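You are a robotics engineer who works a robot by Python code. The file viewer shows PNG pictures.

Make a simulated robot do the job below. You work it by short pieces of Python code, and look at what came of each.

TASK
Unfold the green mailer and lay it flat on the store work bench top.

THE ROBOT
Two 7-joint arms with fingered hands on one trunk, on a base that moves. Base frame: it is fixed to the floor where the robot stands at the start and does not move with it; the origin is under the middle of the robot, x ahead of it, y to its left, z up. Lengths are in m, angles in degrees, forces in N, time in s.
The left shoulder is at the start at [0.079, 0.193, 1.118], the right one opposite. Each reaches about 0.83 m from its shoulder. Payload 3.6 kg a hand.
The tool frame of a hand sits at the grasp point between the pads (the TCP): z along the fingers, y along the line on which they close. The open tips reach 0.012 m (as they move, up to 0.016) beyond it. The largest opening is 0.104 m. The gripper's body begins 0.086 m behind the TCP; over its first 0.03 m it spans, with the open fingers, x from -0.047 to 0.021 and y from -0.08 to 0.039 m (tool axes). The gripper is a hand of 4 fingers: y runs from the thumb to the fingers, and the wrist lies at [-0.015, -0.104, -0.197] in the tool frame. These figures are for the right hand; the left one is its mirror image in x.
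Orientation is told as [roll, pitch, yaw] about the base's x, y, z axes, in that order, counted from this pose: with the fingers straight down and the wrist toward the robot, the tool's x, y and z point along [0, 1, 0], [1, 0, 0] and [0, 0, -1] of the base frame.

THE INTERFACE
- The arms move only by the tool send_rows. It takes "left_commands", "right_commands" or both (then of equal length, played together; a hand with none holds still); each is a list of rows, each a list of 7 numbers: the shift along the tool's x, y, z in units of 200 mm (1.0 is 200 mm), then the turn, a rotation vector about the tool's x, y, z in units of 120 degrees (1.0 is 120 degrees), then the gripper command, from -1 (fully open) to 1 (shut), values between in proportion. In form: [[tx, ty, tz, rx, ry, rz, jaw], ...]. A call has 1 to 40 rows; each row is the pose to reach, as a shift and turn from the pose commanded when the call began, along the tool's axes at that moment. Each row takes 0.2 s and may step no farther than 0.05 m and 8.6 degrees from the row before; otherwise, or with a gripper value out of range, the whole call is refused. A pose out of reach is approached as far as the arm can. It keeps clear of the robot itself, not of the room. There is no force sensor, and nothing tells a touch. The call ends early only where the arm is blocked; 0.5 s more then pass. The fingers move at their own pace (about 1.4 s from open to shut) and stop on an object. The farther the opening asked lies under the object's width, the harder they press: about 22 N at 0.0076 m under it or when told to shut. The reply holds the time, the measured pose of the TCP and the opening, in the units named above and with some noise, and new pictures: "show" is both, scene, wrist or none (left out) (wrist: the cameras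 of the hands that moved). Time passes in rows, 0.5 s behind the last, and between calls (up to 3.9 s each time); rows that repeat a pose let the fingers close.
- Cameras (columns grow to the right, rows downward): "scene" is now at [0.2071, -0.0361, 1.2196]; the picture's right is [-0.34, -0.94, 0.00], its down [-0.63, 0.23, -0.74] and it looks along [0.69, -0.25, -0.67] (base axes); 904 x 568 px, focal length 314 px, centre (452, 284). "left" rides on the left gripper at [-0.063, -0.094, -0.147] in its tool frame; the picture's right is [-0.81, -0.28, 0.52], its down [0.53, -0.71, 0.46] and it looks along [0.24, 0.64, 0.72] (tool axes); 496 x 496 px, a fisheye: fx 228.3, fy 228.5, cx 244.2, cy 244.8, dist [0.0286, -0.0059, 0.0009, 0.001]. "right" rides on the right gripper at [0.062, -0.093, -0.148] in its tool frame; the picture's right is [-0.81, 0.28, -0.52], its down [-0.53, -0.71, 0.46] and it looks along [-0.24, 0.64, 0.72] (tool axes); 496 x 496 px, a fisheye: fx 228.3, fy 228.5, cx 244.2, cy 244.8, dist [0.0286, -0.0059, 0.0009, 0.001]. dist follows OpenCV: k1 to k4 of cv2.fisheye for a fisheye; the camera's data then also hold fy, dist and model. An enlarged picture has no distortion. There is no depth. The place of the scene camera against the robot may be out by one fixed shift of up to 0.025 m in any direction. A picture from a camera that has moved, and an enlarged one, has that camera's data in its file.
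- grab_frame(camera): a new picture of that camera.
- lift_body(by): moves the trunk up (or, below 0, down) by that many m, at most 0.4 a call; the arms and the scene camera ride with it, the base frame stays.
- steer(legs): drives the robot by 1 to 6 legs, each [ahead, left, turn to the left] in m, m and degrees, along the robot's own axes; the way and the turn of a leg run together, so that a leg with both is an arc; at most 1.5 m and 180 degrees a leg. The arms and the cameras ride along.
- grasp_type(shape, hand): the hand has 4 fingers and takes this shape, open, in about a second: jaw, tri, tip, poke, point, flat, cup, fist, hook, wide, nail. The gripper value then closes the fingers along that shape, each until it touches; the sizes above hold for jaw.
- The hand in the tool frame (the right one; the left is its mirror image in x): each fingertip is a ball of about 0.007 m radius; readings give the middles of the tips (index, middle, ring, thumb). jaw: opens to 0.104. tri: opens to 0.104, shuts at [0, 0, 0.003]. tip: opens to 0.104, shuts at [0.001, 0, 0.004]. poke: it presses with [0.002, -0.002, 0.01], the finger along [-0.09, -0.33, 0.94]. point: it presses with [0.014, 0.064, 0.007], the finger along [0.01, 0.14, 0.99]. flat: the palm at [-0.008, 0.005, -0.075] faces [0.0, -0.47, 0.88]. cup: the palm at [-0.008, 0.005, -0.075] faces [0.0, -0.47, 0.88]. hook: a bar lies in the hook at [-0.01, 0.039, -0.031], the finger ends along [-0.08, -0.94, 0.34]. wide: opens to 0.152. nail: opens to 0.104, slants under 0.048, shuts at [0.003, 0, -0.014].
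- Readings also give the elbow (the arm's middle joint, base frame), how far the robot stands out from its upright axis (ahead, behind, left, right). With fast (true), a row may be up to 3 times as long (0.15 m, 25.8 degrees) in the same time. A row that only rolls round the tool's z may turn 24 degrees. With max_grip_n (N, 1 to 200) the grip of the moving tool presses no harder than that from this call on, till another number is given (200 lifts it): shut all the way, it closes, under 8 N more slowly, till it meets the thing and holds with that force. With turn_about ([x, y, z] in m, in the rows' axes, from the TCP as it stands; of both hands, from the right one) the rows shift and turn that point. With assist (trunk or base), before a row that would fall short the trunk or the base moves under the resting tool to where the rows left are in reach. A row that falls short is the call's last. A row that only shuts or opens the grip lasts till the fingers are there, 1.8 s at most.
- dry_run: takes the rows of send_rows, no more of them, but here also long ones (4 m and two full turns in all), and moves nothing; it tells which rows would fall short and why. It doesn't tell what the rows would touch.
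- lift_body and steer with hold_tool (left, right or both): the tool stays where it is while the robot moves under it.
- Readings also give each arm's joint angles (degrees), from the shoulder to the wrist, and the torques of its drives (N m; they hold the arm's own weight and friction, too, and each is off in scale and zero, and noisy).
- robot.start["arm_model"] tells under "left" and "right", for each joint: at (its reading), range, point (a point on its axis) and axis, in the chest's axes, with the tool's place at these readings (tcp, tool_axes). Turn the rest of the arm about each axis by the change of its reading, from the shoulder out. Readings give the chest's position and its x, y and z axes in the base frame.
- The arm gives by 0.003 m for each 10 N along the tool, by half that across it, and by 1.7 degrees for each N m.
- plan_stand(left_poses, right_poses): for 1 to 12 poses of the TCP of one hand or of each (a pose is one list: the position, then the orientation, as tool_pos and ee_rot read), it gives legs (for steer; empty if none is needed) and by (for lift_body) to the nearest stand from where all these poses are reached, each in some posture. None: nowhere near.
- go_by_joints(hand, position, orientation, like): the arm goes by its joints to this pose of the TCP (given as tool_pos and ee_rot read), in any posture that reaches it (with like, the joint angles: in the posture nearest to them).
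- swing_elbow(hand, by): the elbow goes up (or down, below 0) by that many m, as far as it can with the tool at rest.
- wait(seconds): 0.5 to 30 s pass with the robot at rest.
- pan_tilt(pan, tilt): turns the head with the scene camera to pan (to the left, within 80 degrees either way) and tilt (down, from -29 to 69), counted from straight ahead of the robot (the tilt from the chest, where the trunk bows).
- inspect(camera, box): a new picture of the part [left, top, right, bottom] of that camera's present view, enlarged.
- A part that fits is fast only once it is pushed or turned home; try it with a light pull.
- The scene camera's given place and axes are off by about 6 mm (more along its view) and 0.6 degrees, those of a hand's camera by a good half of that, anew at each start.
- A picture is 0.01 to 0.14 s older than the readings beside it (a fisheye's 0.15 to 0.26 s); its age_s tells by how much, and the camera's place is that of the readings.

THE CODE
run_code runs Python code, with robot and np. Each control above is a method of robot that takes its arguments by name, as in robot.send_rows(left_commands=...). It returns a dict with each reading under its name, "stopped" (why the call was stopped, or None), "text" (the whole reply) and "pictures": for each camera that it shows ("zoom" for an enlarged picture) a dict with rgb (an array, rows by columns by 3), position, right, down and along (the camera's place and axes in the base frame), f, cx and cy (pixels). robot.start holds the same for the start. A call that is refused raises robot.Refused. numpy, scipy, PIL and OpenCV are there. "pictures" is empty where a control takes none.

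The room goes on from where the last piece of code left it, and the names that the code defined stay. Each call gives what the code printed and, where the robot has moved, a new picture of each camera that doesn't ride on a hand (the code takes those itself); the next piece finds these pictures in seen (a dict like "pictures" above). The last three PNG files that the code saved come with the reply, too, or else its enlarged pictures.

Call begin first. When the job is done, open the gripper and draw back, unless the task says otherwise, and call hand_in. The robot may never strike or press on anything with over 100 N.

Request:
begin()

```text
The code runs in /workdir/runs/start0.
t: 0.0
left_tool_pos: [0.4839, -0.0269, 1.0697]
left_ee_rot: [0.0, 0.1, 0.1]
left_finger_gap: 0.1037
left_shape: jaw
left_fingertips: [[-0.0052, 0.0579, 0.0035], [0.0108, 0.0589, 0.0035], [0.0277, 0.0602, 0.0], [-0.0001, -0.0591, 0.0026]]
left_joint angles: [122.6, 14.3, -62.2, 109.6, 60.0, -115.2, 79.7]
left_joint torques: [14.96, -0.77, 5.25, 0.67, -0.6, 0.18, 0.02]
left_elbow: [0.3866, 0.2449, 1.1385]
right_tool_pos: [0.2832, -0.4206, 1.0368]
right_ee_rot: [0.1, 0.0, 0.0]
right_finger_gap: 0.1038
right_shape: jaw
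right_fingertips: [[0.0064, 0.0586, 0.0035], [-0.012, 0.0591, 0.0044], [-0.0283, 0.059, -0.0003], [-0.0002, -0.0593, 0.0023]]
right_joint angles: [1.9, 59.2, 83.6, 134.5, 91.2, -108.0, 14.6]
right_joint torques: [0.73, 9.51, 2.47, -0.61, -0.17, 0.7, -0.04]
right_elbow: [0.0156, -0.4756, 0.9984]
trunk travel left (down, up): [-0.35, 0.186]
robot x, y, heading: [0.0005, -0.0019, -0.0]
stands out: [0.56, 0.273, 0.309, 0.541]
chest position: [0.0609, 0.0004, 1.1271]
chest axes: [[0.8515, 0.0, -0.5243], [0.0, 1.0, 0.0], [0.5243, 0.0, 0.8515]]
head pan, tilt: [-19.9, 42.4]
at 0 s; pictures: scene
```

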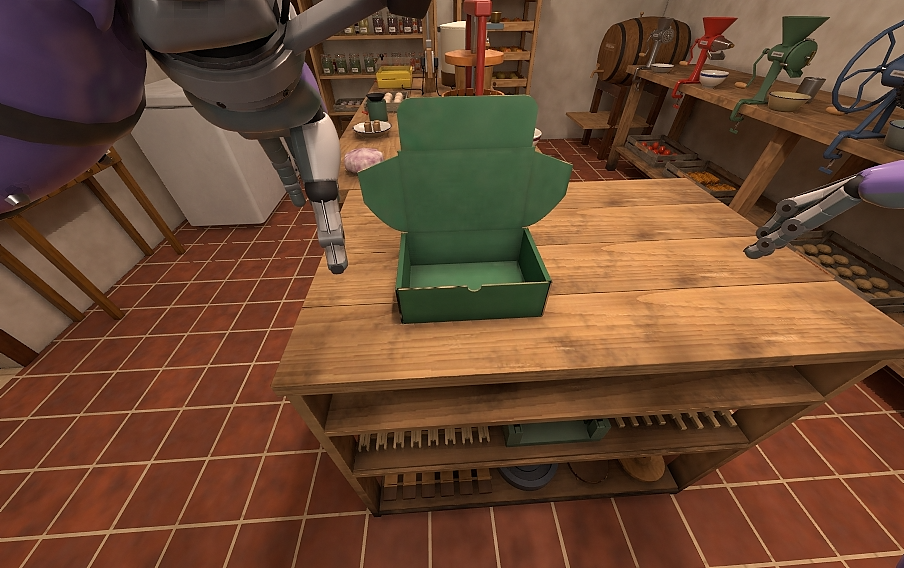

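```python
from PIL import Image
print(robot.start.keys())
print(robot.start['arm_model'])
s=robot.start['pictures']['scene']
print({k:v for k,v in s.items() if k!='rgb'})
r=robot.inspect(camera='scene',box=[340,80,600,340])
Image.fromarray(r['pictures']['zoom']['rgb']).save('z1.png')
print({k:v for k,v in r['pictures']['zoom'].items() if k!='rgb'})
r=robot.grab_frame(camera='left'); Image.fromarray(r['pictures']['left']['rgb']).save('l.png')
r=robot.grab_frame(camera='right'); Image.fromarray(r['pictures']['right']['rgb']).save('r.png')
print(r['text'])
```

```text
dict_keys(['stopped', 'text', 't', 'left_tool_pos', 'left_ee_rot', 'left_finger_gap', 'left_shape', 'left_fingertips', 'left_joint angles', 'left_joint torques', 'left_elbow', 'right_tool_pos', 'right_ee_rot', 'right_finger_gap', 'right_shape', 'right_fingertips', 'right_joint angles', 'right_joint torques', 'right_elbow', 'trunk travel left (down, up)', 'robot x, y, heading', 'stands out', 'chest position', 'chest axes', 'head pan, tilt', 'pictures', 'arm_model'])
{'left': {'at': [122.65, 14.26, -62.24, 109.58, 59.96, -115.17, 79.74], 'range': [[-66.0, 170.0], [-23.0, 147.0], [-147.0, 147.0], [2.0, 144.0], [-164.0, 164.0], [-115.0, 115.0], [-172.0, 172.0]], 'point': [[0.02, 0.1246, 0.0], [0.02, 0.1926, 0.0], [0.0964, 0.2157, 0.0489], [0.2726, 0.2445, 0.178], [0.2633, 0.1608, 0.2254], [0.1973, -0.0137, 0.2852], [0.2485, -0.0137, 0.2651]], 'axis': [[0.0, -1.0, 0.0], [-0.5394, 0.0, 0.842], [-0.8161, -0.2464, -0.5228], [0.574, -0.4514, -0.6832], [0.3372, 0.8906, -0.305], [-0.3586, -0.1781, -0.9163], [-0.9312, 0.0, 0.3645]], 'slides': [False, False, False, False, False, False, False], 'tcp': [0.3896, -0.0286, 0.172], 'tool_axes': [[-0.0001, 1.0, 0.0], [0.8515, 0.0001, 0.5244], [0.5244, 0.0, -0.8515]]}, 'right': {'at':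 [1.87, 59.23, 83.61, 134.46, 91.25, -108.0, 14.55], 'range': [[-66.0, 170.0], [-23.0, 147.0], [-147.0, 147.0], [2.0, 144.0], [-164.0, 164.0], [-115.0, 115.0], [-172.0, 172.0]], 'point': [[0.02, -0.1246, 0.0], [0.02, -0.1926, 0.0], [0.0216, -0.273, -0.0479], [0.0276, -0.4755, -0.1345], [0.0341, -0.4818, -0.0383], [0.0434, -0.435, 0.1516], [0.0947, -0.435, 0.1316]], 'axis': [[0.0, -1.0, 0.0], [-0.9995, 0.0, -0.0326], [0.0167, -0.8592, -0.5113], [-0.9964, -0.0569, 0.0631], [0.0478, 0.2389, 0.9699], [0.0919, -0.9679, 0.2339], [0.9312, 0.0003, -0.3646]], 'slides': [False, False, False, False, False, False, False], 'tcp': [0.2358, -0.4199, 0.0384], 'tool_axes': [[-0.0003, 1.0, 0.0001], [0.8516, 0.0002, 0.5243], [0.5243, 0.0003, -0.8516]]}}
{'position': array([ 0.2071, -0.0361,  1.2196]), 'right': array([-0.3405, -0.9402,  0.    ]), 'down': array([-0.6342,  0.2297, -0.7383]), 'along': array([ 0.6942, -0.2514, -0.6745]), 'f': 313.7, 'cx': 452.0, 'cy': 284.0, 'age_s': 0.049}
{'position': array([ 0.2071, -0.0361,  1.2196]), 'right': array([-0.3405, -0.9402,  0.    ]), 'down': array([-0.6342,  0.2297, -0.7383]), 'along': array([ 0.6942, -0.2514, -0.6745]), 'f': 685.3, 'cx': 412.7, 'cy': 445.7, 'age_s': 0.049}
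taken
at 0 s; pictures: z1.png, l.png, r.png
```

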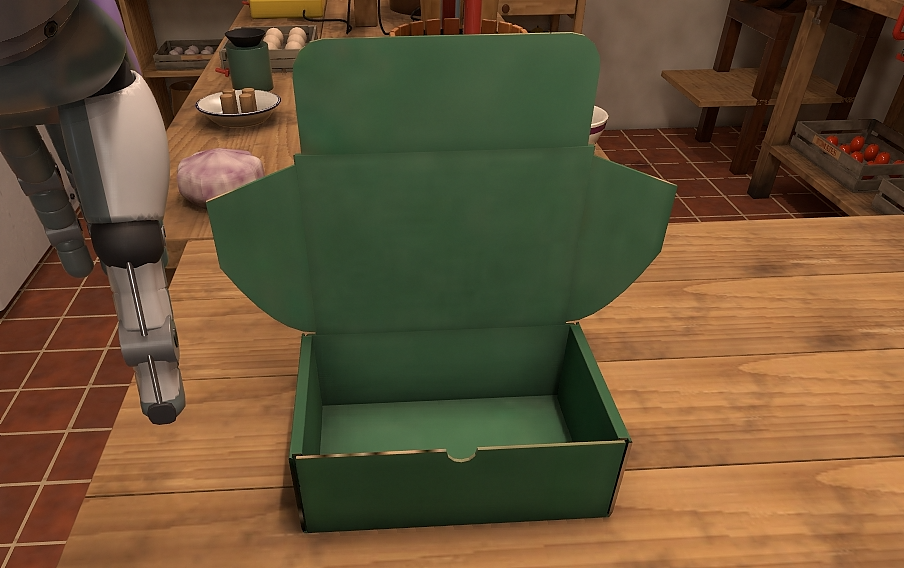

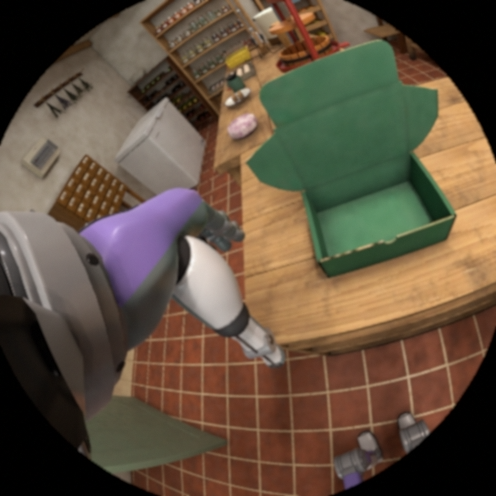

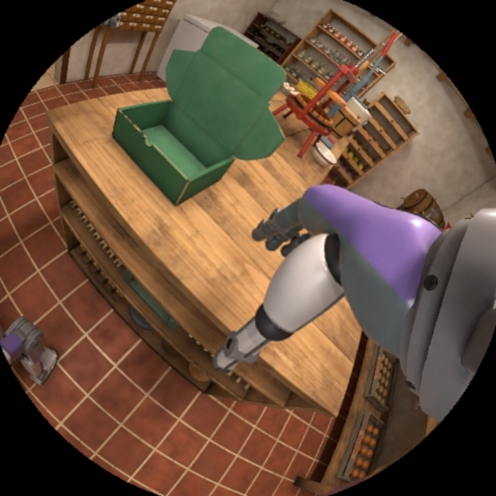

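```python
def save(r,name,cam='zoom'):
    Image.fromarray(r['pictures'][cam]['rgb']).save(name); return r['pictures'][cam]
Z1=save(robot.inspect(camera='scene',box=[385,215,565,330]),'z1.png')
Z2=save(robot.inspect(camera='left',box=[285,135,475,290]),'z2.png')
Z3=save(robot.inspect(camera='right',box=[100,80,250,215]),'z3.png')
for Z in (Z1,Z2,Z3): print({k:v for k,v in Z.items() if k!='rgb'},Z['rgb'].shape)
```

```text
{'position': array([ 0.2071, -0.0361,  1.2196]), 'right': array([-0.3405, -0.9402,  0.    ]), 'down': array([-0.6342,  0.2297, -0.7383]), 'along': array([ 0.6942, -0.2514, -0.6745]), 'f': 1549.3, 'cx': 338.4, 'cy': 340.8, 'age_s': 0.049} (568, 904, 3)
{'position': array([ 0.3901, -0.0921,  1.2158]), 'right': array([-0.2749, -0.8102, -0.5177]), 'down': array([-0.7132,  0.533 , -0.4554]), 'along': array([ 0.6449,  0.244 , -0.7244]), 'f': 322.1, 'cx': -58.7, 'cy': 331.0, 'age_s': 0.207} (496, 496, 3)
{'position': array([ 0.1897, -0.3579,  1.1847]), 'right': array([ 0.2756, -0.81  ,  0.5177]), 'down': array([-0.7124, -0.5337, -0.4558]), 'along': array([ 0.6453, -0.2432, -0.7241]), 'f': 533.8, 'cx': 479.6, 'cy': 556.6, 'age_s': 0.25} (496, 496, 3)
at 0 s; pictures: z1.png, z2.png, z3.png
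```

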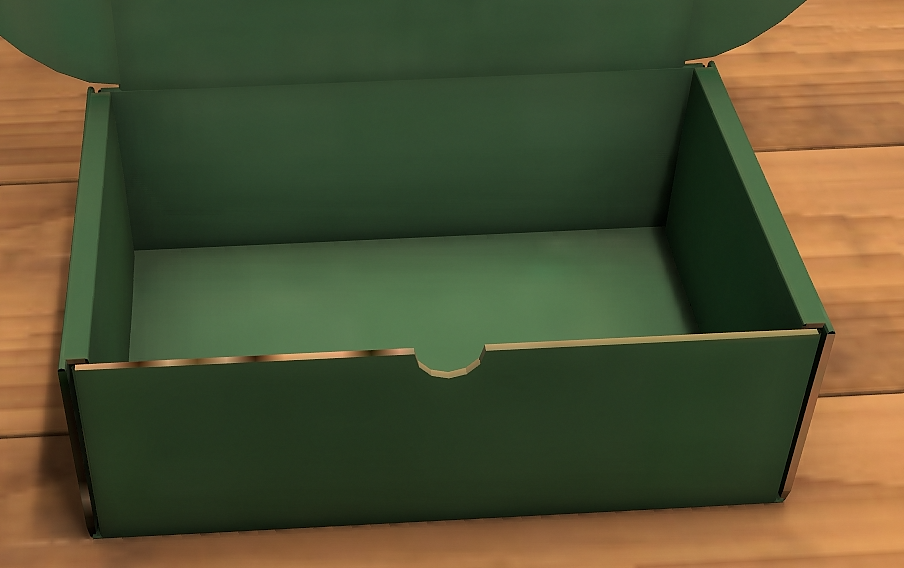

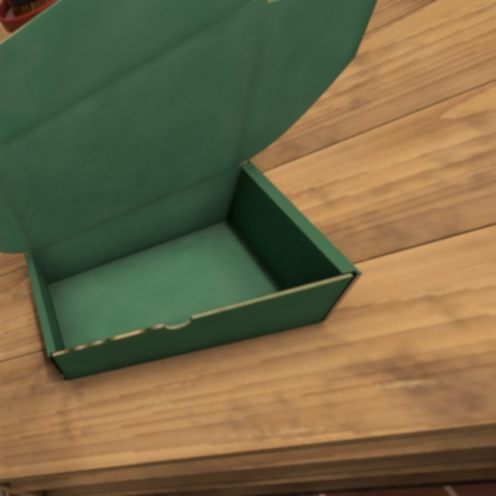

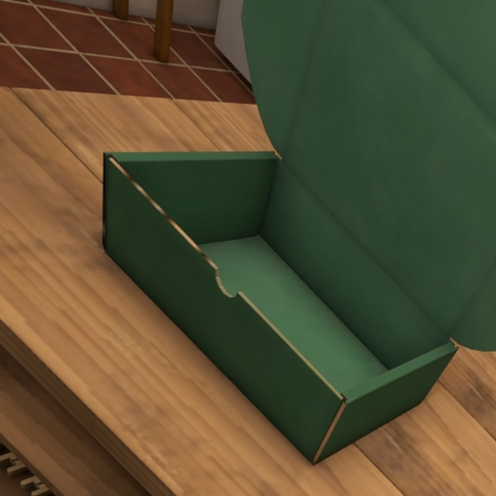

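```python
import cv2
from scipy.spatial.transform import Rotation as Rot
np.set_printoptions(precision=4,suppress=True,linewidth=160)
def ray(P,uv):
    u,v=uv
    if P.get('model') and 'dist' in P and P['dist'] is not None:
        K=np.array([[P['f'],0,P['cx']],[0,P.get('fy',P['f']),P['cy']],[0,0,1.]])
        xd=np.array([(u-P['cx'])/P['f'],(v-P['cy'])/P.get('fy',P['f'])]); td=np.linalg.norm(xd); k=P['dist']; th=td
        for i in range(20): th=td/(1+k[0]*th**2+k[1]*th**4+k[2]*th**6+k[3]*th**8)
        c=np.r_[xd/max(td,1e-9)*np.sin(th),np.cos(th)]
    else: c=np.array([(u-P['cx'])/P['f'],(v-P['cy'])/P['f'],1])
    d=c[0]*np.array(P['right'])+c[1]*np.array(P['down'])+c[2]*np.array(P['along'])
    return np.array(P['position']),d/np.linalg.norm(d)
def proj(P,X):
    d=np.array(X)-P['position']; c=np.array([d@P['right'],d@P['down'],d@P['along']])
    if P.get('model') and P.get('dist') is not None:
        r=np.hypot(c[0],c[1]); th=np.arctan2(r,c[2]); k=P['dist']; td=th*(1+k[0]*th**2+k[1]*th**4+k[2]*th**6+k[3]*th**8)
        return np.array([P['cx']+P['f']*td*c[0]/r,P['cy']+P.get('fy',P['f'])*td*c[1]/r])
    return np.array([P['cx']+P['f']*c[0]/c[2],P['cy']+P['f']*c[1]/c[2]])
def tri(*obs):
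    A=np.zeros((3,3));b=np.zeros(3);R=[ray(P,uv) for P,uv in obs]
    for o,d in R:
        M=np.eye(3)-np.outer(d,d);A+=M;b+=M@o
    X=np.linalg.solve(A,b)
    return X,[round(float(np.linalg.norm(np.cross(X-o,d))),4) for o,d in R]
def onz(P,uv,z):
    o,d=ray(P,uv); return o+d*(z-o[2])/d[2]
pts={'FLt':[(60,370),(50,356),(104,153)],'FLb':[(92,538),(66,378),(104,248)],'FRt':[(834,333),(360,273),(346,402)],'FRb':[(785,500),(325,319),(315,463)],'BRt':[(714,63),(247,162),(457,346)],'BLt':[(88,88),(27,253),(278,152)],'fBL':[(134,250),(48,285),(259,236)]}
for k,v in pts.items():
    print(k,tri((Z1,v[0]),(Z2,v[1]),(Z3,v[2])),tri((Z2,v[1]),(Z3,v[2]))[0])
print(r['pictures']['right'].keys(), r['pictures']['right'].get('model'))
```

```text
FLt (array([ 0.5604, -0.0808,  0.8987]), [0.0092, 0.0073, 0.0061]) [ 0.5531 -0.0888  0.9108]
FLb (array([ 0.5624, -0.0813,  0.8205]), [0.0096, 0.0076, 0.0058]) [ 0.5565 -0.0886  0.8348]
FRt (array([ 0.4946, -0.3103,  0.8962]), [0.0058, 0.0039, 0.006]) [ 0.4922 -0.3115  0.9018]
FRb (array([ 0.4957, -0.3109,  0.818 ]), [0.0067, 0.0042, 0.0053]) [ 0.4931 -0.3121  0.826 ]
BRt (array([ 0.6427, -0.3541,  0.8971]), [0.0061, 0.0047, 0.0068]) [ 0.6379 -0.355   0.9026]
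BLt (array([ 0.7117, -0.1274,  0.8974]), [0.0116, 0.009, 0.0094]) [ 0.6965 -0.1355  0.9115]
fBL (array([ 0.7048, -0.1337,  0.8205]), [0.0088, 0.0067, 0.0064]) [ 0.694  -0.1396  0.8335]
dict_keys(['position', 'right', 'down', 'along', 'f', 'cx', 'cy', 'fy', 'dist', 'model', 'age_s', 'rgb']) fisheye
at 0 s; pictures: none, as the robot has not moved
```

```python
from scipy.optimize import least_squares
def sh(P,s):
    Q=dict(P);Q['position']=np.array(P['position'])+s;return Q
def res(s):
    out=[]
    for k,v in pts.items():
        obs=[(sh(Z1,s),v[0]),(Z2,v[1]),(Z3,v[2])]
        X,_=tri(*obs)
        for P,uv in obs:
            o,d=ray(P,uv); out+=list(np.cross(X-o,d))
    return np.array(out)
f=least_squares(res,np.zeros(3));print(f.x,np.abs(f.fun).max())
S0=f.x
for k,v in pts.items():
    print(k,tri((sh(Z1,S0),v[0]),(Z2,v[1]),(Z3,v[2])))
s=sh(robot.start['pictures']['scene'],S0)
for n,uv in {'FL':(272,386),'Fmid':(600,364),'FR?':(903,345),'BR':(688,178),'BL':(349,190),'Rmid':(800,258)}.items(): print(n,onz(s,uv,0.83))
```

```text
[ 0.0117 -0.0177 -0.0011] 0.004834868108097384
FLt (array([ 0.553 , -0.0887,  0.9102]), [0.0009, 0.0007, 0.0013])
FLb (array([ 0.5555, -0.0893,  0.8343]), [0.0024, 0.0017, 0.001])
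FRt (array([ 0.4923, -0.3115,  0.9036]), [0.0022, 0.0046, 0.0026])
FRb (array([ 0.4931, -0.3121,  0.8278]), [0.0019, 0.0031, 0.0015])
BRt (array([ 0.6379, -0.3549,  0.9036]), [0.0014, 0.0051, 0.0039])
BLt (array([ 0.7002, -0.1335,  0.9077]), [0.0031, 0.0036, 0.0058])
fBL (array([ 0.6938, -0.1397,  0.8332]), [0.0007, 0.0018, 0.0023])
FL [0.5091 0.1003 0.83  ]
Fmid [ 0.3863 -0.3403  0.83  ]
FR? [ 0.2575 -0.7938  0.83  ]
BR [ 0.8151 -1.001   0.83  ]
BL [ 1.0725 -0.0636  0.83  ]
Rmid [ 0.4526 -0.8857  0.83  ]
at 0 s; pictures: none, as the robot has not moved
```

```python
R0=np.array([[0,1,0],[1,0,0],[0,0,-1.]]).T
def rpy2R(e): return Rot.from_euler('xyz',e,degrees=True).as_matrix()@R0
def R2rpy(R): return Rot.from_matrix(R@R0.T).as_euler('xyz',degrees=True)
ST={'last':robot.start}
CMD={}
GRIP={'left':-1.,'right':-1.}
def upd(r):
    if 'left_tool_pos' in r: ST['last']=r
    return r
def meas(h):
    r=ST['last']; return np.array(r[h+'_tool_pos']),rpy2R(r[h+'_ee_rot'])
def sync(h=None):
    for k in ([h] if h else ['left','right']): CMD[k]=meas(k)
sync()
def interp(p0,Ra,g0,p1,Rb,g1,step,ang,n=None):
    rv=Rot.from_matrix(Ra.T@Rb).as_rotvec()
    if n is None: n=max(1,int(np.ceil(np.linalg.norm(p1-p0)/step-1e-6)),int(np.ceil(np.degrees(np.linalg.norm(rv))/ang-1e-6)))
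    return [(p0+(p1-p0)*i/n,Ra@Rot.from_rotvec(rv*i/n).as_matrix(),g1) for i in range(1,n+1)]
def torows(h,path):
    p0,Ra=CMD[h]
    return [list(Ra.T@(p-p0)/0.2)+list(Rot.from_matrix(Ra.T@R).as_rotvec(degrees=True)/120)+[float(g)] for p,R,g in path]
def mkpath(h,wps,step=0.03,ang=7):
    p,R=CMD[h];g=GRIP[h];path=[]
    for w in wps:
        p1=p if w[0] is None else np.array(w[0],float); R1=R if len(w)<2 or w[1] is None else w[1]; g1=g if len(w)<3 or w[2] is None else w[2]
        path+=interp(p,R,g,p1,R1,g1,step,ang); p,R,g=p1,R1,g1
    return path
def play(paths,show='none',quiet=False,**kw):
    n=max(len(v) for v in paths.values())
    paths={h:v+[v[-1]]*(n-len(v)) for h,v in paths.items()}
    for i in range(0,n,40):
        a={h+'_commands':torows(h,v[i:i+40]) for h,v in paths.items()}
        if show!='none': a['show']=show
        r=upd(robot.send_rows(**a,**kw))
        bad=False
        for h,v in paths.items():
            p,R,g=v[i:i+40][-1]; CMD[h]=(p,R); GRIP[h]=g
            pm,Rm=meas(h); e=pm-p; ea=np.degrees(np.linalg.norm(Rot.from_matrix(R.T@Rm).as_rotvec()))
            if not quiet or r['stopped']: print(h,'err',np.round(e*1000,1),'mm %.1f deg'%ea,'gap',r[h+'_finger_gap'],'q',r[h+'_joint angles'])
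            if r['stopped'] or np.linalg.norm(e)>0.02 or ea>8: bad=True
        if bad:
            print('STOP',r['stopped'],r['text'][:600]); 
            for h in paths: sync(h)
            break
    return r
def mv(h,*wps,step=0.03,ang=7,**kw):
    return play({h:mkpath(h,wps,step,ang)},**kw)
r=mv('left',([0.42,0.2,1.10],rpy2R([0,0,0])))
print(r['text'])
r=upd(robot.steer(legs=[[0.0,-0.05,-15.6]]));print(r['text']);sync()
r=upd(robot.pan_tilt(pan=0,tilt=60)); save(r,'a.png','scene')
r=upd(robot.pan_tilt(pan=0,tilt=40));print(r['text'])
```

```text
left err [-1.4 -1.1 -0.2] mm 0.1 deg gap 0.1037 q [137.4, 64.3, -65.9, 132.5, 86.6, -99.5, 65.9]
t: 2.1
left_tool_pos: [0.4186, 0.1989, 1.0998]
left_ee_rot: [-0.1, 0.0, 0.0]
left_finger_gap: 0.1037
left_shape: jaw
left_fingertips: [[-0.0052, 0.0579, 0.0035], [0.0108, 0.0589, 0.0035], [0.0277, 0.0602, 0.0], [-0.0001, -0.0591, 0.0026]]
left_joint angles: [137.4, 64.3, -65.9, 132.5, 86.6, -99.5, 65.9]
left_joint torques: [9.09, -3.37, 4.04, -2.15, -0.53, 0.25, 0.06]
left_elbow: [0.2305, 0.4622, 1.174]
right_tool_pos: [0.2831, -0.4207, 1.0368]
right_ee_rot: [0.2, 0.0, 0.0]
right_finger_gap: 0.1037
right_shape: jaw
right_fingertips: [[0.0064, 0.0586, 0.0035], [-0.012, 0.0591, 0.0044], [-0.0283, 0.059, -0.0003], [-0.0002, -0.0593, 0.0023]]
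right_joint angles: [1.8, 58.9, 83.3, 134.6, 91.0, -107.9, 14.4]
right_joint torques: [0.4, 9.88, 2.36, -0.39, -0.22, 0.65, -0.04]
right_elbow: [0.0128, -0.4756, 0.9992]
left joints allow a turn about the tool's z of: [190.0, -70.0]
trunk travel left (down, up): [-0.35, 0.186]
robot x, y, heading: [0.0005, -0.0019, -0.0]
stands out: [0.495, 0.273, 0.53, 0.54]
chest position: [0.0623, -0.0001, 1.1291]
chest axes: [[0.8524, 0.0, -0.5229], [0.0001, 1.0, 0.0001], [0.5229, -0.0001, 0.8524]]
head pan, tilt: [-19.9, 42.4]
t: 3.7
left_tool_pos: [0.4516, 0.0293, 1.0996]
left_ee_rot: [0.0, 0.0, -15.5]
left_finger_gap: 0.1037
left_shape: jaw
left_fingertips: [[-0.0052, 0.0579, 0.0035], [0.0108, 0.0589, 0.0035], [0.0277, 0.0602, 0.0], [-0.0001, -0.0591, 0.0026]]
left_joint angles: [137.4, 64.1, -66.0, 132.4, 86.5, -99.7, 66.0]
left_joint torques: [8.88, -2.44, 4.17, -1.61, -0.59, 0.32, 0.1]
left_elbow: [0.3386, 0.3333, 1.1722]
right_tool_pos: [0.1543, -0.5301, 1.0371]
right_ee_rot: [0.0, 0.0, -15.6]
right_finger_gap: 0.1037
right_shape: jaw
right_fingertips: [[0.0064, 0.0586, 0.0035], [-0.012, 0.0591, 0.0044], [-0.0283, 0.059, -0.0003], [-0.0002, -0.0593, 0.0023]]
right_joint angles: [1.8, 59.0, 83.3, 134.6, 91.0, -107.9, 14.4]
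right_joint torques: [0.15, 9.85, 2.54, -0.77, -0.16, 0.7, -0.09]
right_elbow: [-0.121, -0.5152, 1.0]
trunk travel left (down, up): [-0.352, 0.184]
robot x, y, heading: [-0.0073, -0.0497, -15.1]
stands out: [0.495, 0.273, 0.53, 0.541]
chest position: [0.0516, -0.0661, 1.1298]
chest axes: [[0.8214, -0.228, -0.5228], [0.2677, 0.9635, 0.0004], [0.5036, -0.1403, 0.8524]]
head pan, tilt: [-19.9, 42.4]
t: 6.2
left_tool_pos: [0.4518, 0.0293, 1.0995]
left_ee_rot: [0.0, 0.0, -15.5]
left_finger_gap: 0.1037
left_shape: jaw
left_fingertips: [[-0.0052, 0.0579, 0.0035], [0.0108, 0.0589, 0.0035], [0.0277, 0.0602, 0.0], [-0.0001, -0.0591, 0.0026]]
left_joint angles: [137.4, 64.1, -66.0, 132.4, 86.5, -99.7, 66.0]
left_joint torques: [9.09, -2.87, 4.17, -1.76, -0.61, 0.37, 0.07]
left_elbow: [0.3392, 0.3315, 1.1732]
right_tool_pos: [0.1544, -0.5299, 1.0373]
right_ee_rot: [0.0, 0.0, -15.6]
right_finger_gap: 0.1037
right_shape: jaw
right_fingertips: [[0.0064, 0.0586, 0.0035], [-0.012, 0.0591, 0.0044], [-0.0283, 0.059, -0.0003], [-0.0002, -0.0593, 0.0023]]
right_joint angles: [1.8, 59.0, 83.3, 134.6, 91.0, -107.9, 14.4]
right_joint torques: [0.46, 9.51, 2.49, -0.68, -0.15, 0.69, -0.05]
right_elbow: [-0.121, -0.5152, 1.0]
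trunk travel left (down, up): [-0.352, 0.184]
robot x, y, heading: [-0.0073, -0.0499, -15.1]
stands out: [0.495, 0.273, 0.53, 0.54]
chest position: [0.0518, -0.0659, 1.1298]
chest axes: [[0.8212, -0.2285, -0.5229], [0.2681, 0.9634, 0.0], [0.5037, -0.1402, 0.8524]]
head pan, tilt: [0.0, 40.0]
at 6 s; pictures: scene, a.png
```

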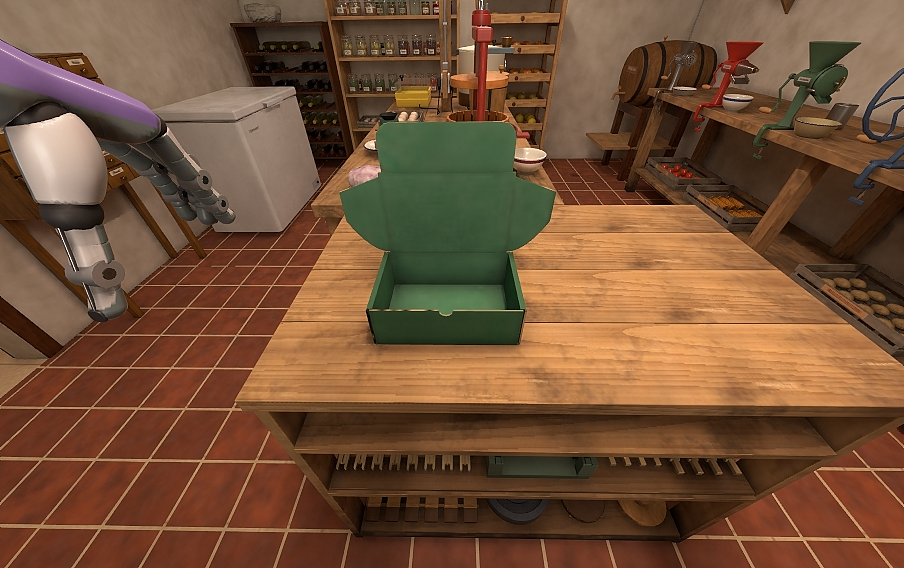

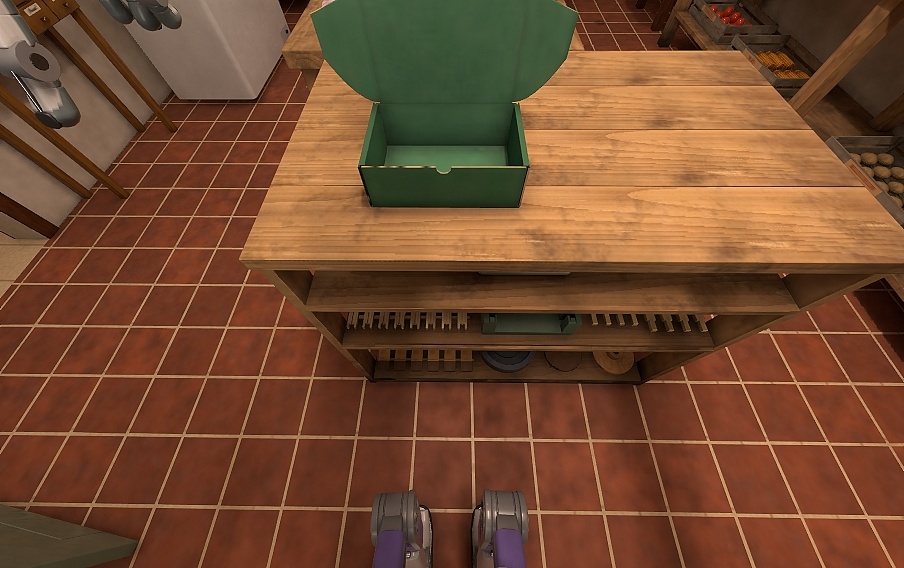

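```python
s=sh(seen['scene'],Rot.from_euler('z',-15.5,degrees=True).apply(S0))
a=onz(s,(236,404),0.83);b=onz(s,(900,408),0.83);print(a,b,np.degrees(np.arctan2(*(a-b)[[0,1]])))
a=onz(s,(375,344),0.83);b=onz(s,(521,344),0.83);print(a,b,np.degrees(np.arctan2(*(a-b)[[0,1]])))
SA=save(robot.inspect(camera='scene',box=[350,235,545,357]),'z1.png')
r=upd(robot.lift_body(by=0.12));print(r['text']);sync()
r=upd(robot.steer(legs=[[0.13,0,0]]));print(r['text']);sync()
r=upd(robot.pan_tilt(pan=0,tilt=55))
```

```text
[0.4977 0.0931 0.83  ] [ 0.2542 -0.76    0.83  ] 15.924353066684823
[ 0.5513 -0.0959  0.83  ] [ 0.4888 -0.3204  0.83  ] 15.556619758980695
t: 8.2
left_tool_pos: [0.4515, 0.0299, 1.218]
left_ee_rot: [-0.1, 0.1, -15.5]
left_finger_gap: 0.1037
left_shape: jaw
left_fingertips: [[-0.0052, 0.0579, 0.0035], [0.0108, 0.0589, 0.0035], [0.0277, 0.0602, 0.0], [-0.0001, -0.0591, 0.0026]]
left_joint angles: [105.8, 55.7, -45.1, 127.5, 77.0, -109.8, 60.7]
left_joint torques: [11.3, -0.82, 4.56, -0.69, -0.45, 0.29, 0.11]
left_elbow: [0.3461, 0.3048, 1.2487]
right_tool_pos: [0.1531, -0.5303, 1.1574]
right_ee_rot: [0.1, 0.1, -15.7]
right_finger_gap: 0.1037
right_shape: jaw
right_fingertips: [[0.0064, 0.0586, 0.0035], [-0.012, 0.0591, 0.0044], [-0.0283, 0.059, -0.0003], [-0.0002, -0.0593, 0.0023]]
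right_joint angles: [5.5, 59.9, 68.3, 132.3, 84.5, -111.1, 14.9]
right_joint torques: [2.33, 10.87, 2.64, -0.3, -0.11, 0.76, -0.01]
right_elbow: [-0.1093, -0.5155, 1.1107]
trunk travel left (down, up): [-0.472, 0.064]
robot x, y, heading: [-0.0073, -0.0499, -15.1]
stands out: [0.496, 0.26, 0.513, 0.542]
chest position: [0.0231, -0.0581, 1.2506]
chest axes: [[0.9024, -0.2511, -0.3503], [0.2681, 0.9634, 0.0001], [0.3375, -0.094, 0.9366]]
head pan, tilt: [0.0, 39.9]
t: 10.1
left_tool_pos: [0.5752, -0.0042, 1.2205]
left_ee_rot: [-0.1, 0.0, -15.4]
left_finger_gap: 0.1037
left_shape: jaw
left_fingertips: [[-0.0052, 0.0579, 0.0035], [0.0108, 0.0589, 0.0035], [0.0277, 0.0602, 0.0], [-0.0001, -0.0591, 0.0026]]
left_joint angles: [105.9, 55.7, -45.1, 127.5, 77.1, -109.8, 60.7]
left_joint torques: [11.12, -0.59, 4.2, -0.39, -0.56, 0.4, 0.07]
left_elbow: [0.4693, 0.2728, 1.2477]
right_tool_pos: [0.2796, -0.566, 1.157]
right_ee_rot: [0.1, 0.0, -15.6]
right_finger_gap: 0.1037
right_shape: jaw
right_fingertips: [[0.0064, 0.0586, 0.0035], [-0.012, 0.0591, 0.0044], [-0.0283, 0.059, -0.0003], [-0.0002, -0.0593, 0.0023]]
right_joint angles: [5.5, 59.9, 68.4, 132.3, 84.6, -111.1, 14.9]
right_joint torques: [2.3, 10.48, 2.38, -0.23, -0.17, 0.69, -0.05]
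right_elbow: [0.0154, -0.5499, 1.111]
trunk travel left (down, up): [-0.47, 0.066]
robot x, y, heading: [0.1203, -0.0838, -15.7]
stands out: [0.495, 0.26, 0.513, 0.542]
chest position: [0.147, -0.093, 1.2507]
chest axes: [[0.9031, -0.2494, -0.3496], [0.2662, 0.9639, 0.0], [0.337, -0.0931, 0.9369]]
head pan, tilt: [0.0, 39.9]
at 11 s; pictures: scene, z1.png
```

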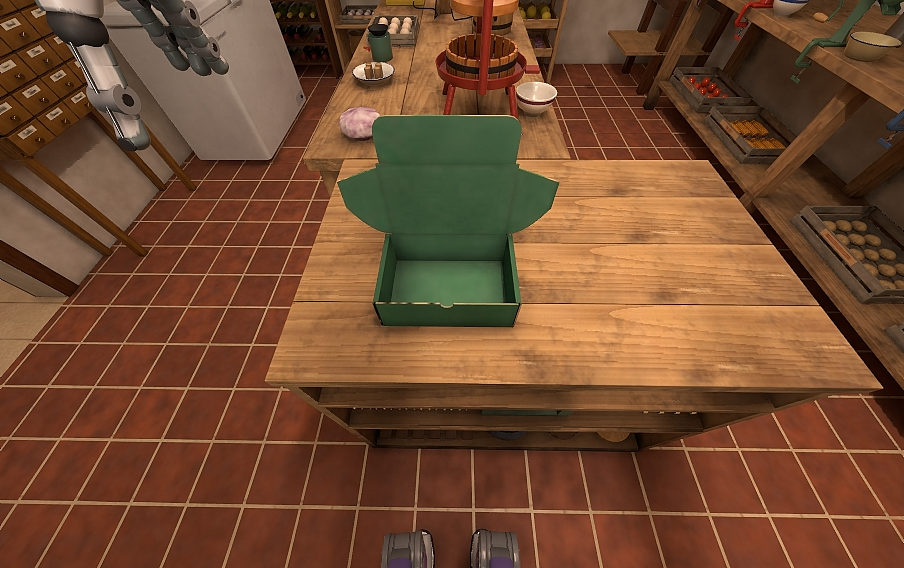

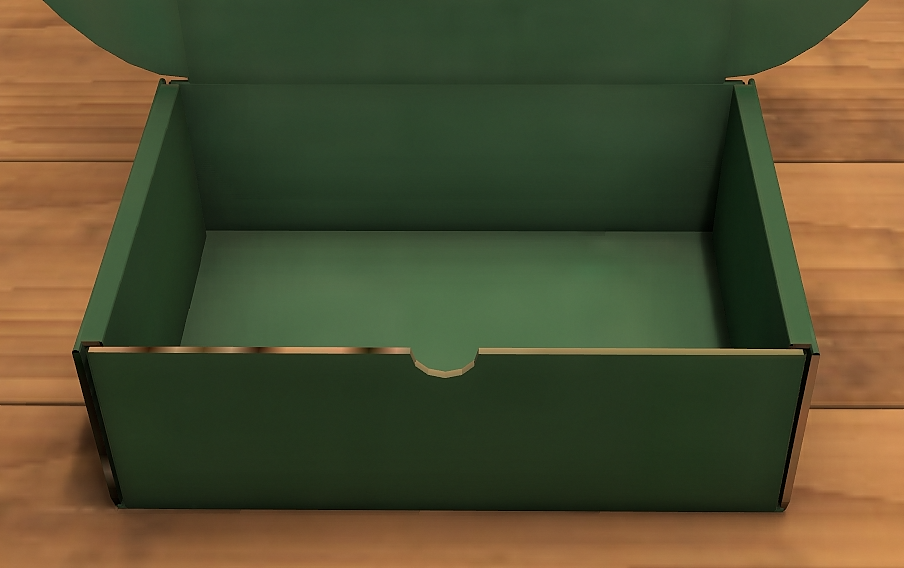

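```python
SB=save(robot.inspect(camera='scene',box=[360,222,535,335]),'z1.png')
SB1=save(robot.inspect(camera='scene',box=[350,225,430,330]),'z2.png')
SB2=save(robot.inspect(camera='scene',box=[470,225,550,330]),'z3.png')
```

```text
at 11 s; pictures: z1.png, z2.png, z3.png
```

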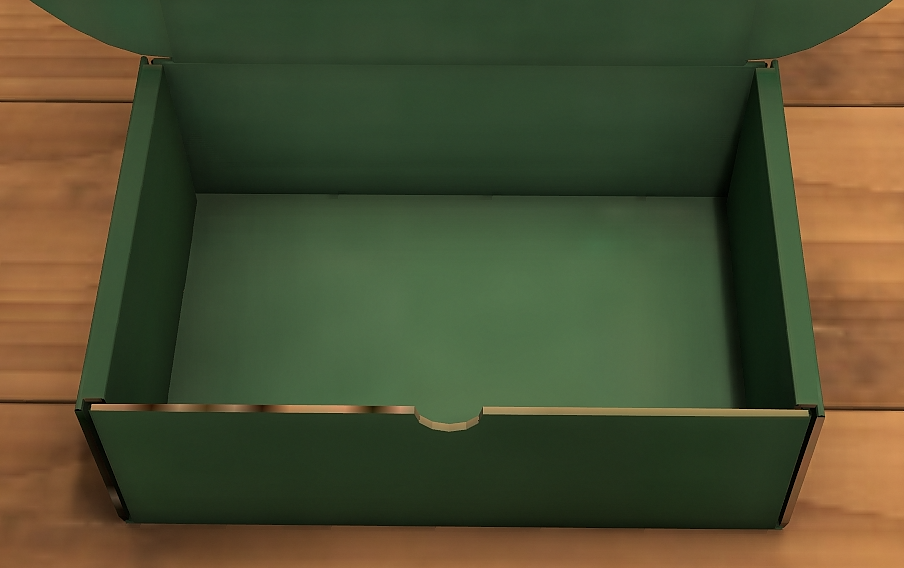

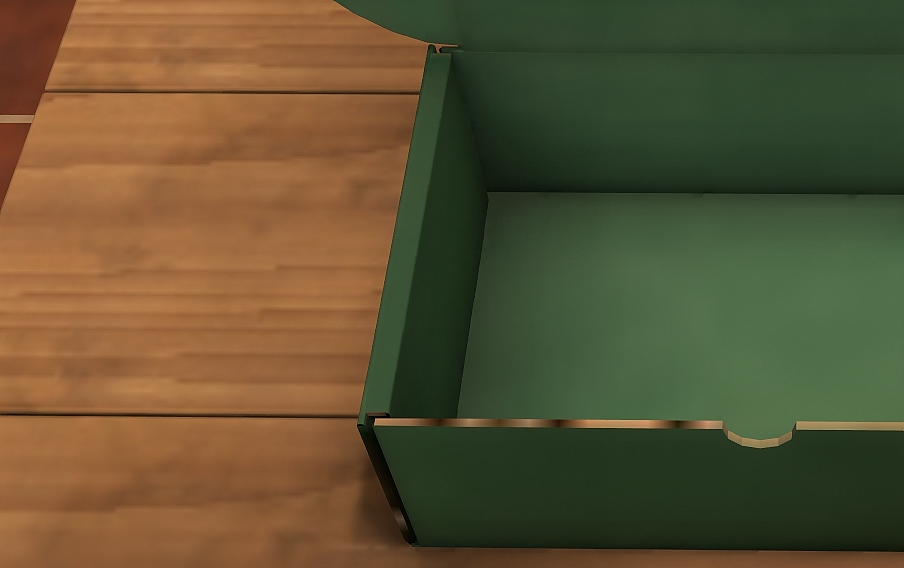

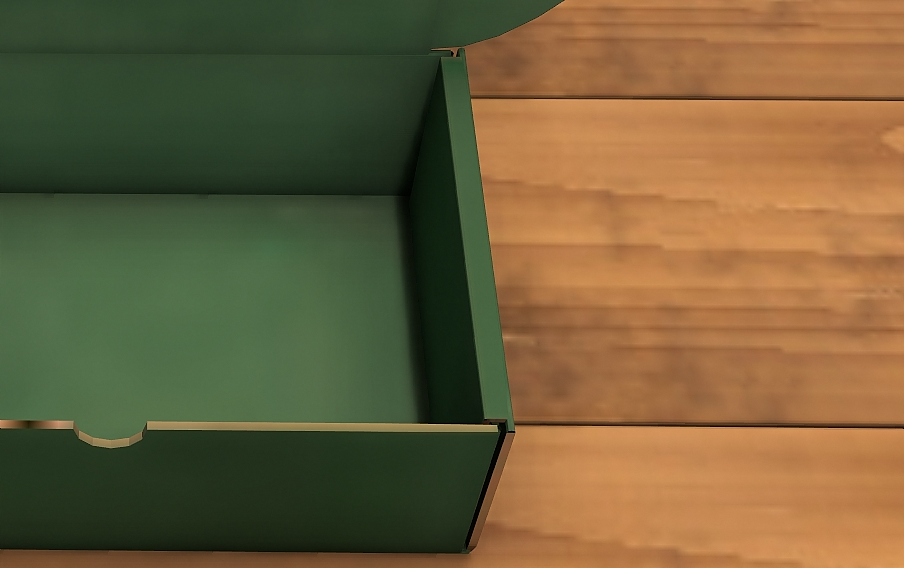

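```python
PSI=-15.6
RB=Rot.from_euler('z',PSI,degrees=True).as_matrix()
OB=np.array([0.522,-0.204,0.83])
def W(u,v=None,z=None):
    p=np.array(u if v is None else [u,v,z],float); return OB+RB@p
def Bf(p): return RB.T@(np.array(p)-OB)
def RW(roll=0,pitch=0,yaw=0): return RB@rpy2R([roll,pitch,yaw])
def where():
    for h in ('left','right'):
        p,R=meas(h); print(h,Bf(p),R2rpy(RB.T@R).round(1),'elbow',Bf(ST['last'][h+'_elbow']))
where()
r=upd(robot.lift_body(by=-0.06));sync()
r=play({'left':mkpath('left',[(W(0.04,0.20,0.30),RW(0,0,-40)),(W(0.04,0.16,0.17),RW(0,0,-60))]),
        'right':mkpath('right',[(W(0.0,-0.24,0.30),RW(0,0,30)),(W(0.04,-0.16,0.17),RW(0,0,60))])},show='wrist')
L=save(r,'l.png','left');Rr=save(r,'r.png','right');where()
```

```text
left [-0.0023  0.2063  0.39  ] [-0.1  0.   0.2] elbow [-0.1762  0.4469  0.4177]
right [-0.1356 -0.4133  0.3268] [0.1 0.  0. ] elbow [-0.3939 -0.4712  0.2821]
left err [-0.8  0.4 -0.1] mm 0.2 deg gap 0.1037 q [85.4, 57.9, -45.6, 118.4, 87.3, -75.2, -7.2]
right err [ 0.   0.4 -1.2] mm 0.3 deg gap 0.1037 q [-25.2, 117.9, 49.1, 118.0, 112.3, -40.3, -17.2]
left [0.0392 0.1601 0.1699] [ -0.2   0.1 -59.9] elbow [-0.1851  0.4514  0.2645]
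right [ 0.0399 -0.1597  0.1688] [ 0.2 -0.2 59.9] elbow [-0.2068 -0.4514  0.43  ]
at 16 s; pictures: scene, l.png, r.png
```

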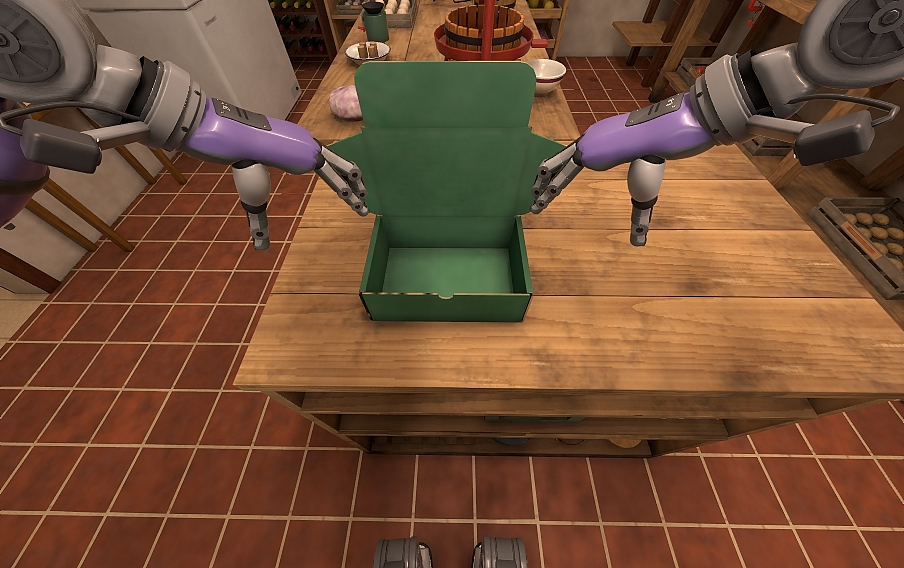

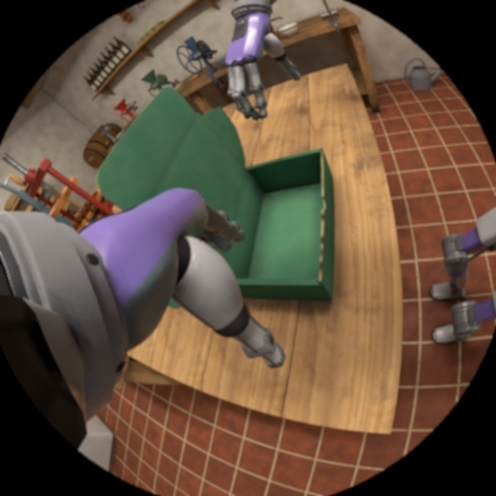

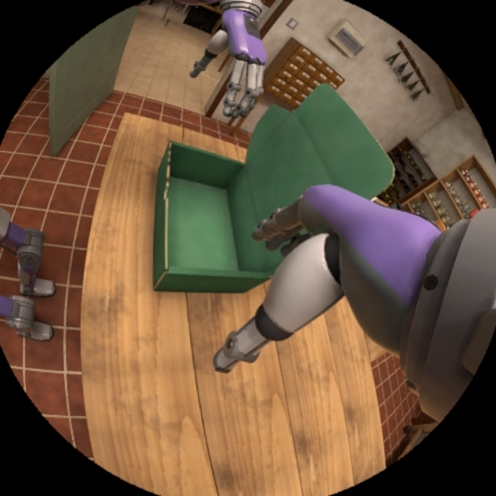

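```python
ZL=save(robot.inspect(camera='left',box=[240,135,340,235]),'z1.png')
ZR=save(robot.inspect(camera='right',box=[155,125,255,225]),'z2.png')
ZL2=save(robot.inspect(camera='left',box=[230,215,350,335]),'z3.png')
```

```text
at 16 s; pictures: z1.png, z2.png, z3.png
```

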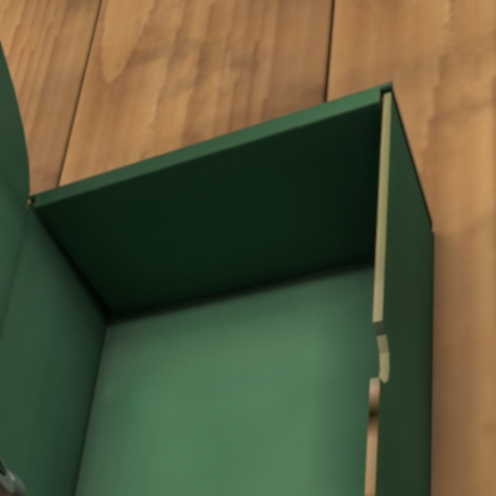

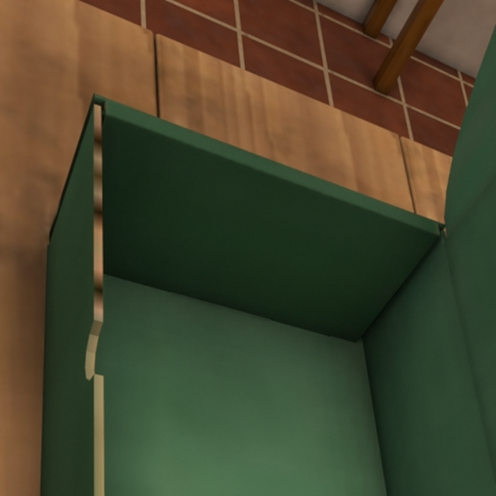

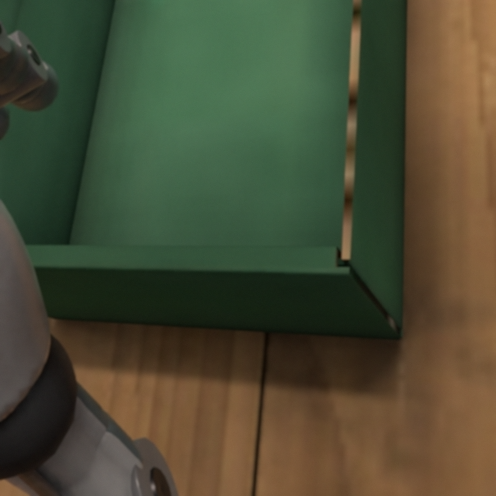

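```python
OBS=[('scene',0,Z1,{'FLt':(60,370),'FRt':(834,333),'FLb':(92,538),'FRb':(785,501),'BLt':(88,88),'BRt':(714,63),'fBL':(134,250),'fBR':(666,226),'sL':(110,94),'sR':(694,69)}),
('scene',-15.5,SA,{'FLt':(73,351),'FRt':(820,354),'FLb':(118,508),'FRb':(785,511),'BLt':(161,80),'BRt':(753,81),'fBL':(206,231),'fBR':(713,232),'sL':(179,85),'sR':(734,86)}),
('scene',-15.5,SB,{'FLt':(76,409),'FRt':(825,416),'FLb':(126,522),'FRb':(784,528),'BLt':(141,58),'BRt':(778,60),'fBL':(197,194),'fBR':(727,197),'sL':(163,66),'sR':(756,68)}),
('left',0,ZL,{'FRt':(392,84),'FRb':(433,229),'fBR':(108,321),'sR':(37,207)}),
('right',0,ZR,{'FLt':(94,95),'FLb':(49,243),'fBL':(362,340),'sL':(440,236)}),
('left',0,ZL2,{'FLt':(349,267),'FLb':(401,337)}),
('left',0,Z2,{k:v[1] for k,v in pts.items()}),('right',0,Z3,{k:v[2] for k,v in pts.items()})]
def corr(P,c,cam,hd=-15.5):
    Q=dict(P); M=np.array([P['right'],P['down'],P['along']]).T
    M2=M@Rot.from_rotvec(c[3:6]).as_matrix()
    Q['position']=np.array(P['position'])+M@c[:3]
    if cam=='scene': Q['position']=Q['position']+Rot.from_euler('z',hd,degrees=True).apply(c[6:9])
    Q['right'],Q['down'],Q['along']=M2.T
    return Q
def model(x):
    ox,oy,oz,ps,w,d,hh,t=x[:8]
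    m={'FLt':(0,w,hh),'FRt':(0,-w,hh),'FLb':(0,w,0.001),'FRb':(0,-w,0.001),'BLt':(d,w,hh),'BRt':(d,-w,hh),'fBL':(d-.002,w-t,.002),'fBR':(d-.002,-w+t,.002),'sL':(d-.003,w-t,hh),'sR':(d-.003,-w+t,hh)}
    Rz=Rot.from_euler('z',ps).as_matrix()
    return {k:np.array([ox,oy,oz])+Rz@np.array(v) for k,v in m.items()}
def cams(x): return {'scene':x[8:17],'left':x[17:23],'right':x[23:29]}
def res(x):
    m=model(x);C=cams(x);o=[]
    for cam,hd,P,d in OBS:
        Q=corr(P,C[cam],cam,hd)
        for k,uv in d.items():
            oo,dd=ray(Q,uv); o+=list(np.cross(m[k]-oo,dd)/0.0008)
    o+=list(C['scene']/np.array([.004,.004,.006,.007,.007,.007,.012,.012,.012]))
    for h in ('left','right'): o+=list(C[h]/np.array([.002,.002,.003,.004,.004,.004]))
    return np.array(o)
x0=np.r_[OB,np.radians(PSI),.117,.155,.077,.009,np.zeros(21)]
f=least_squares(res,x0);x=f.x
print(x[:8],np.degrees(x[3]),cams(x),np.sqrt(np.mean(f.fun**2)),np.abs(f.fun).max())
print(np.sqrt(np.diag(np.linalg.inv(f.jac.T@f.jac)))[:8])
CAL=cams(x)
```

```text
[ 0.5262 -0.1994  0.8161 -0.2914  0.12    0.1558  0.0796  0.0085] -16.693994349277354 {'scene': array([ 0.0074, -0.0033, -0.0012,  0.0018,  0.0003,  0.0104,  0.0014, -0.0029, -0.0018]), 'left': array([-0.0051,  0.001 , -0.006 , -0.0032, -0.0005, -0.0029]), 'right': array([-0.0016,  0.0054,  0.0021, -0.0046, -0.002 , -0.0038])} 0.8833238718532487 3.919029569814554
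[0.0005 0.0005 0.0023 0.0025 0.0005 0.0007 0.0005 0.0003]
at 16 s; pictures: none, as the robot has not moved
```

```python
PSI=-16.5
RB=Rot.from_euler('z',PSI,degrees=True).as_matrix()
OB=np.array([0.526,-0.1994,0.82])
r=upd(robot.grasp_type(shape='poke',hand='right'));print(r['right_fingertips'])
r=mv('right',(W(0.03,-0.24,0.12),RW(0,0,45)),(W(0.03,-0.24,0.035),None))
def tq(h): return ST['last'][h+'_joint torques']
for z in np.arange(0.030,-0.005,-0.003):
    r=mv('right',(W(0.03,-0.24,z),),quiet=True)
    e=meas('right')[0]-CMD['right'][0]
    print(round(z,3),(e*1000).round(1),tq('right'),r['right_fingertips'][0])
    if e[2]>0.0015: break
r=robot.grab_frame(camera='right');save(r,'r.png','right')
```

```text
[[0.0014, 0.0073, 0.0055], [-0.0087, -0.0028, -0.0452], [-0.025, -0.0073, -0.0521], [0.0119, 0.0018, -0.0384]]
right err [ 1.   0.2 -1.2] mm 0.3 deg gap 0.0 q [-36.0, 111.2, 33.2, 117.0, 81.7, -20.5, 2.8]
0.03 [ 0.2 -0.8 -1.3] [8.75, 4.09, 4.02, -0.22, -0.07, 0.75, -0.02] [0.0027, -0.0003, 0.0031]
0.027 [ 1.2 -0.3 -0.2] [8.44, 3.99, 4.1, -0.19, -0.08, 0.71, -0.04] [0.0027, -0.0003, 0.0031]
0.024 [ 0.6 -1.8 -1.6] [9.1, 3.89, 4.14, 0.15, -0.06, 0.62, -0.02] [0.0027, -0.0003, 0.0031]
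0.021 [-1.1 -0.6 -1.2] [8.46, 3.74, 3.88, -0.23, 0.01, 0.73, -0.1] [0.0027, -0.0003, 0.0031]
0.018 [ 1.6 -0.7  0.1] [8.57, 3.09, 4.1, -0.05, -0.12, 0.78, -0.01] [0.0027, -0.0003, 0.0031]
0.015 [-0.4 -0.2 -0.9] [8.65, 3.85, 4.1, -0.11, 0.05, 0.71, -0.07] [0.0027, -0.0003, 0.0031]
0.012 [ 0.6 -0.4  0.3] [8.69, 3.81, 4.06, -0.23, -0.09, 0.74, -0.03] [0.0027, -0.0003, 0.0031]
0.009 [-0.5  0.3  1.8] [7.44, 3.05, 3.22, 0.78, -0.02, 0.26, -0.04] [0.0024, -0.0006, 0.0029]
at 24 s; pictures: scene, r.png
```

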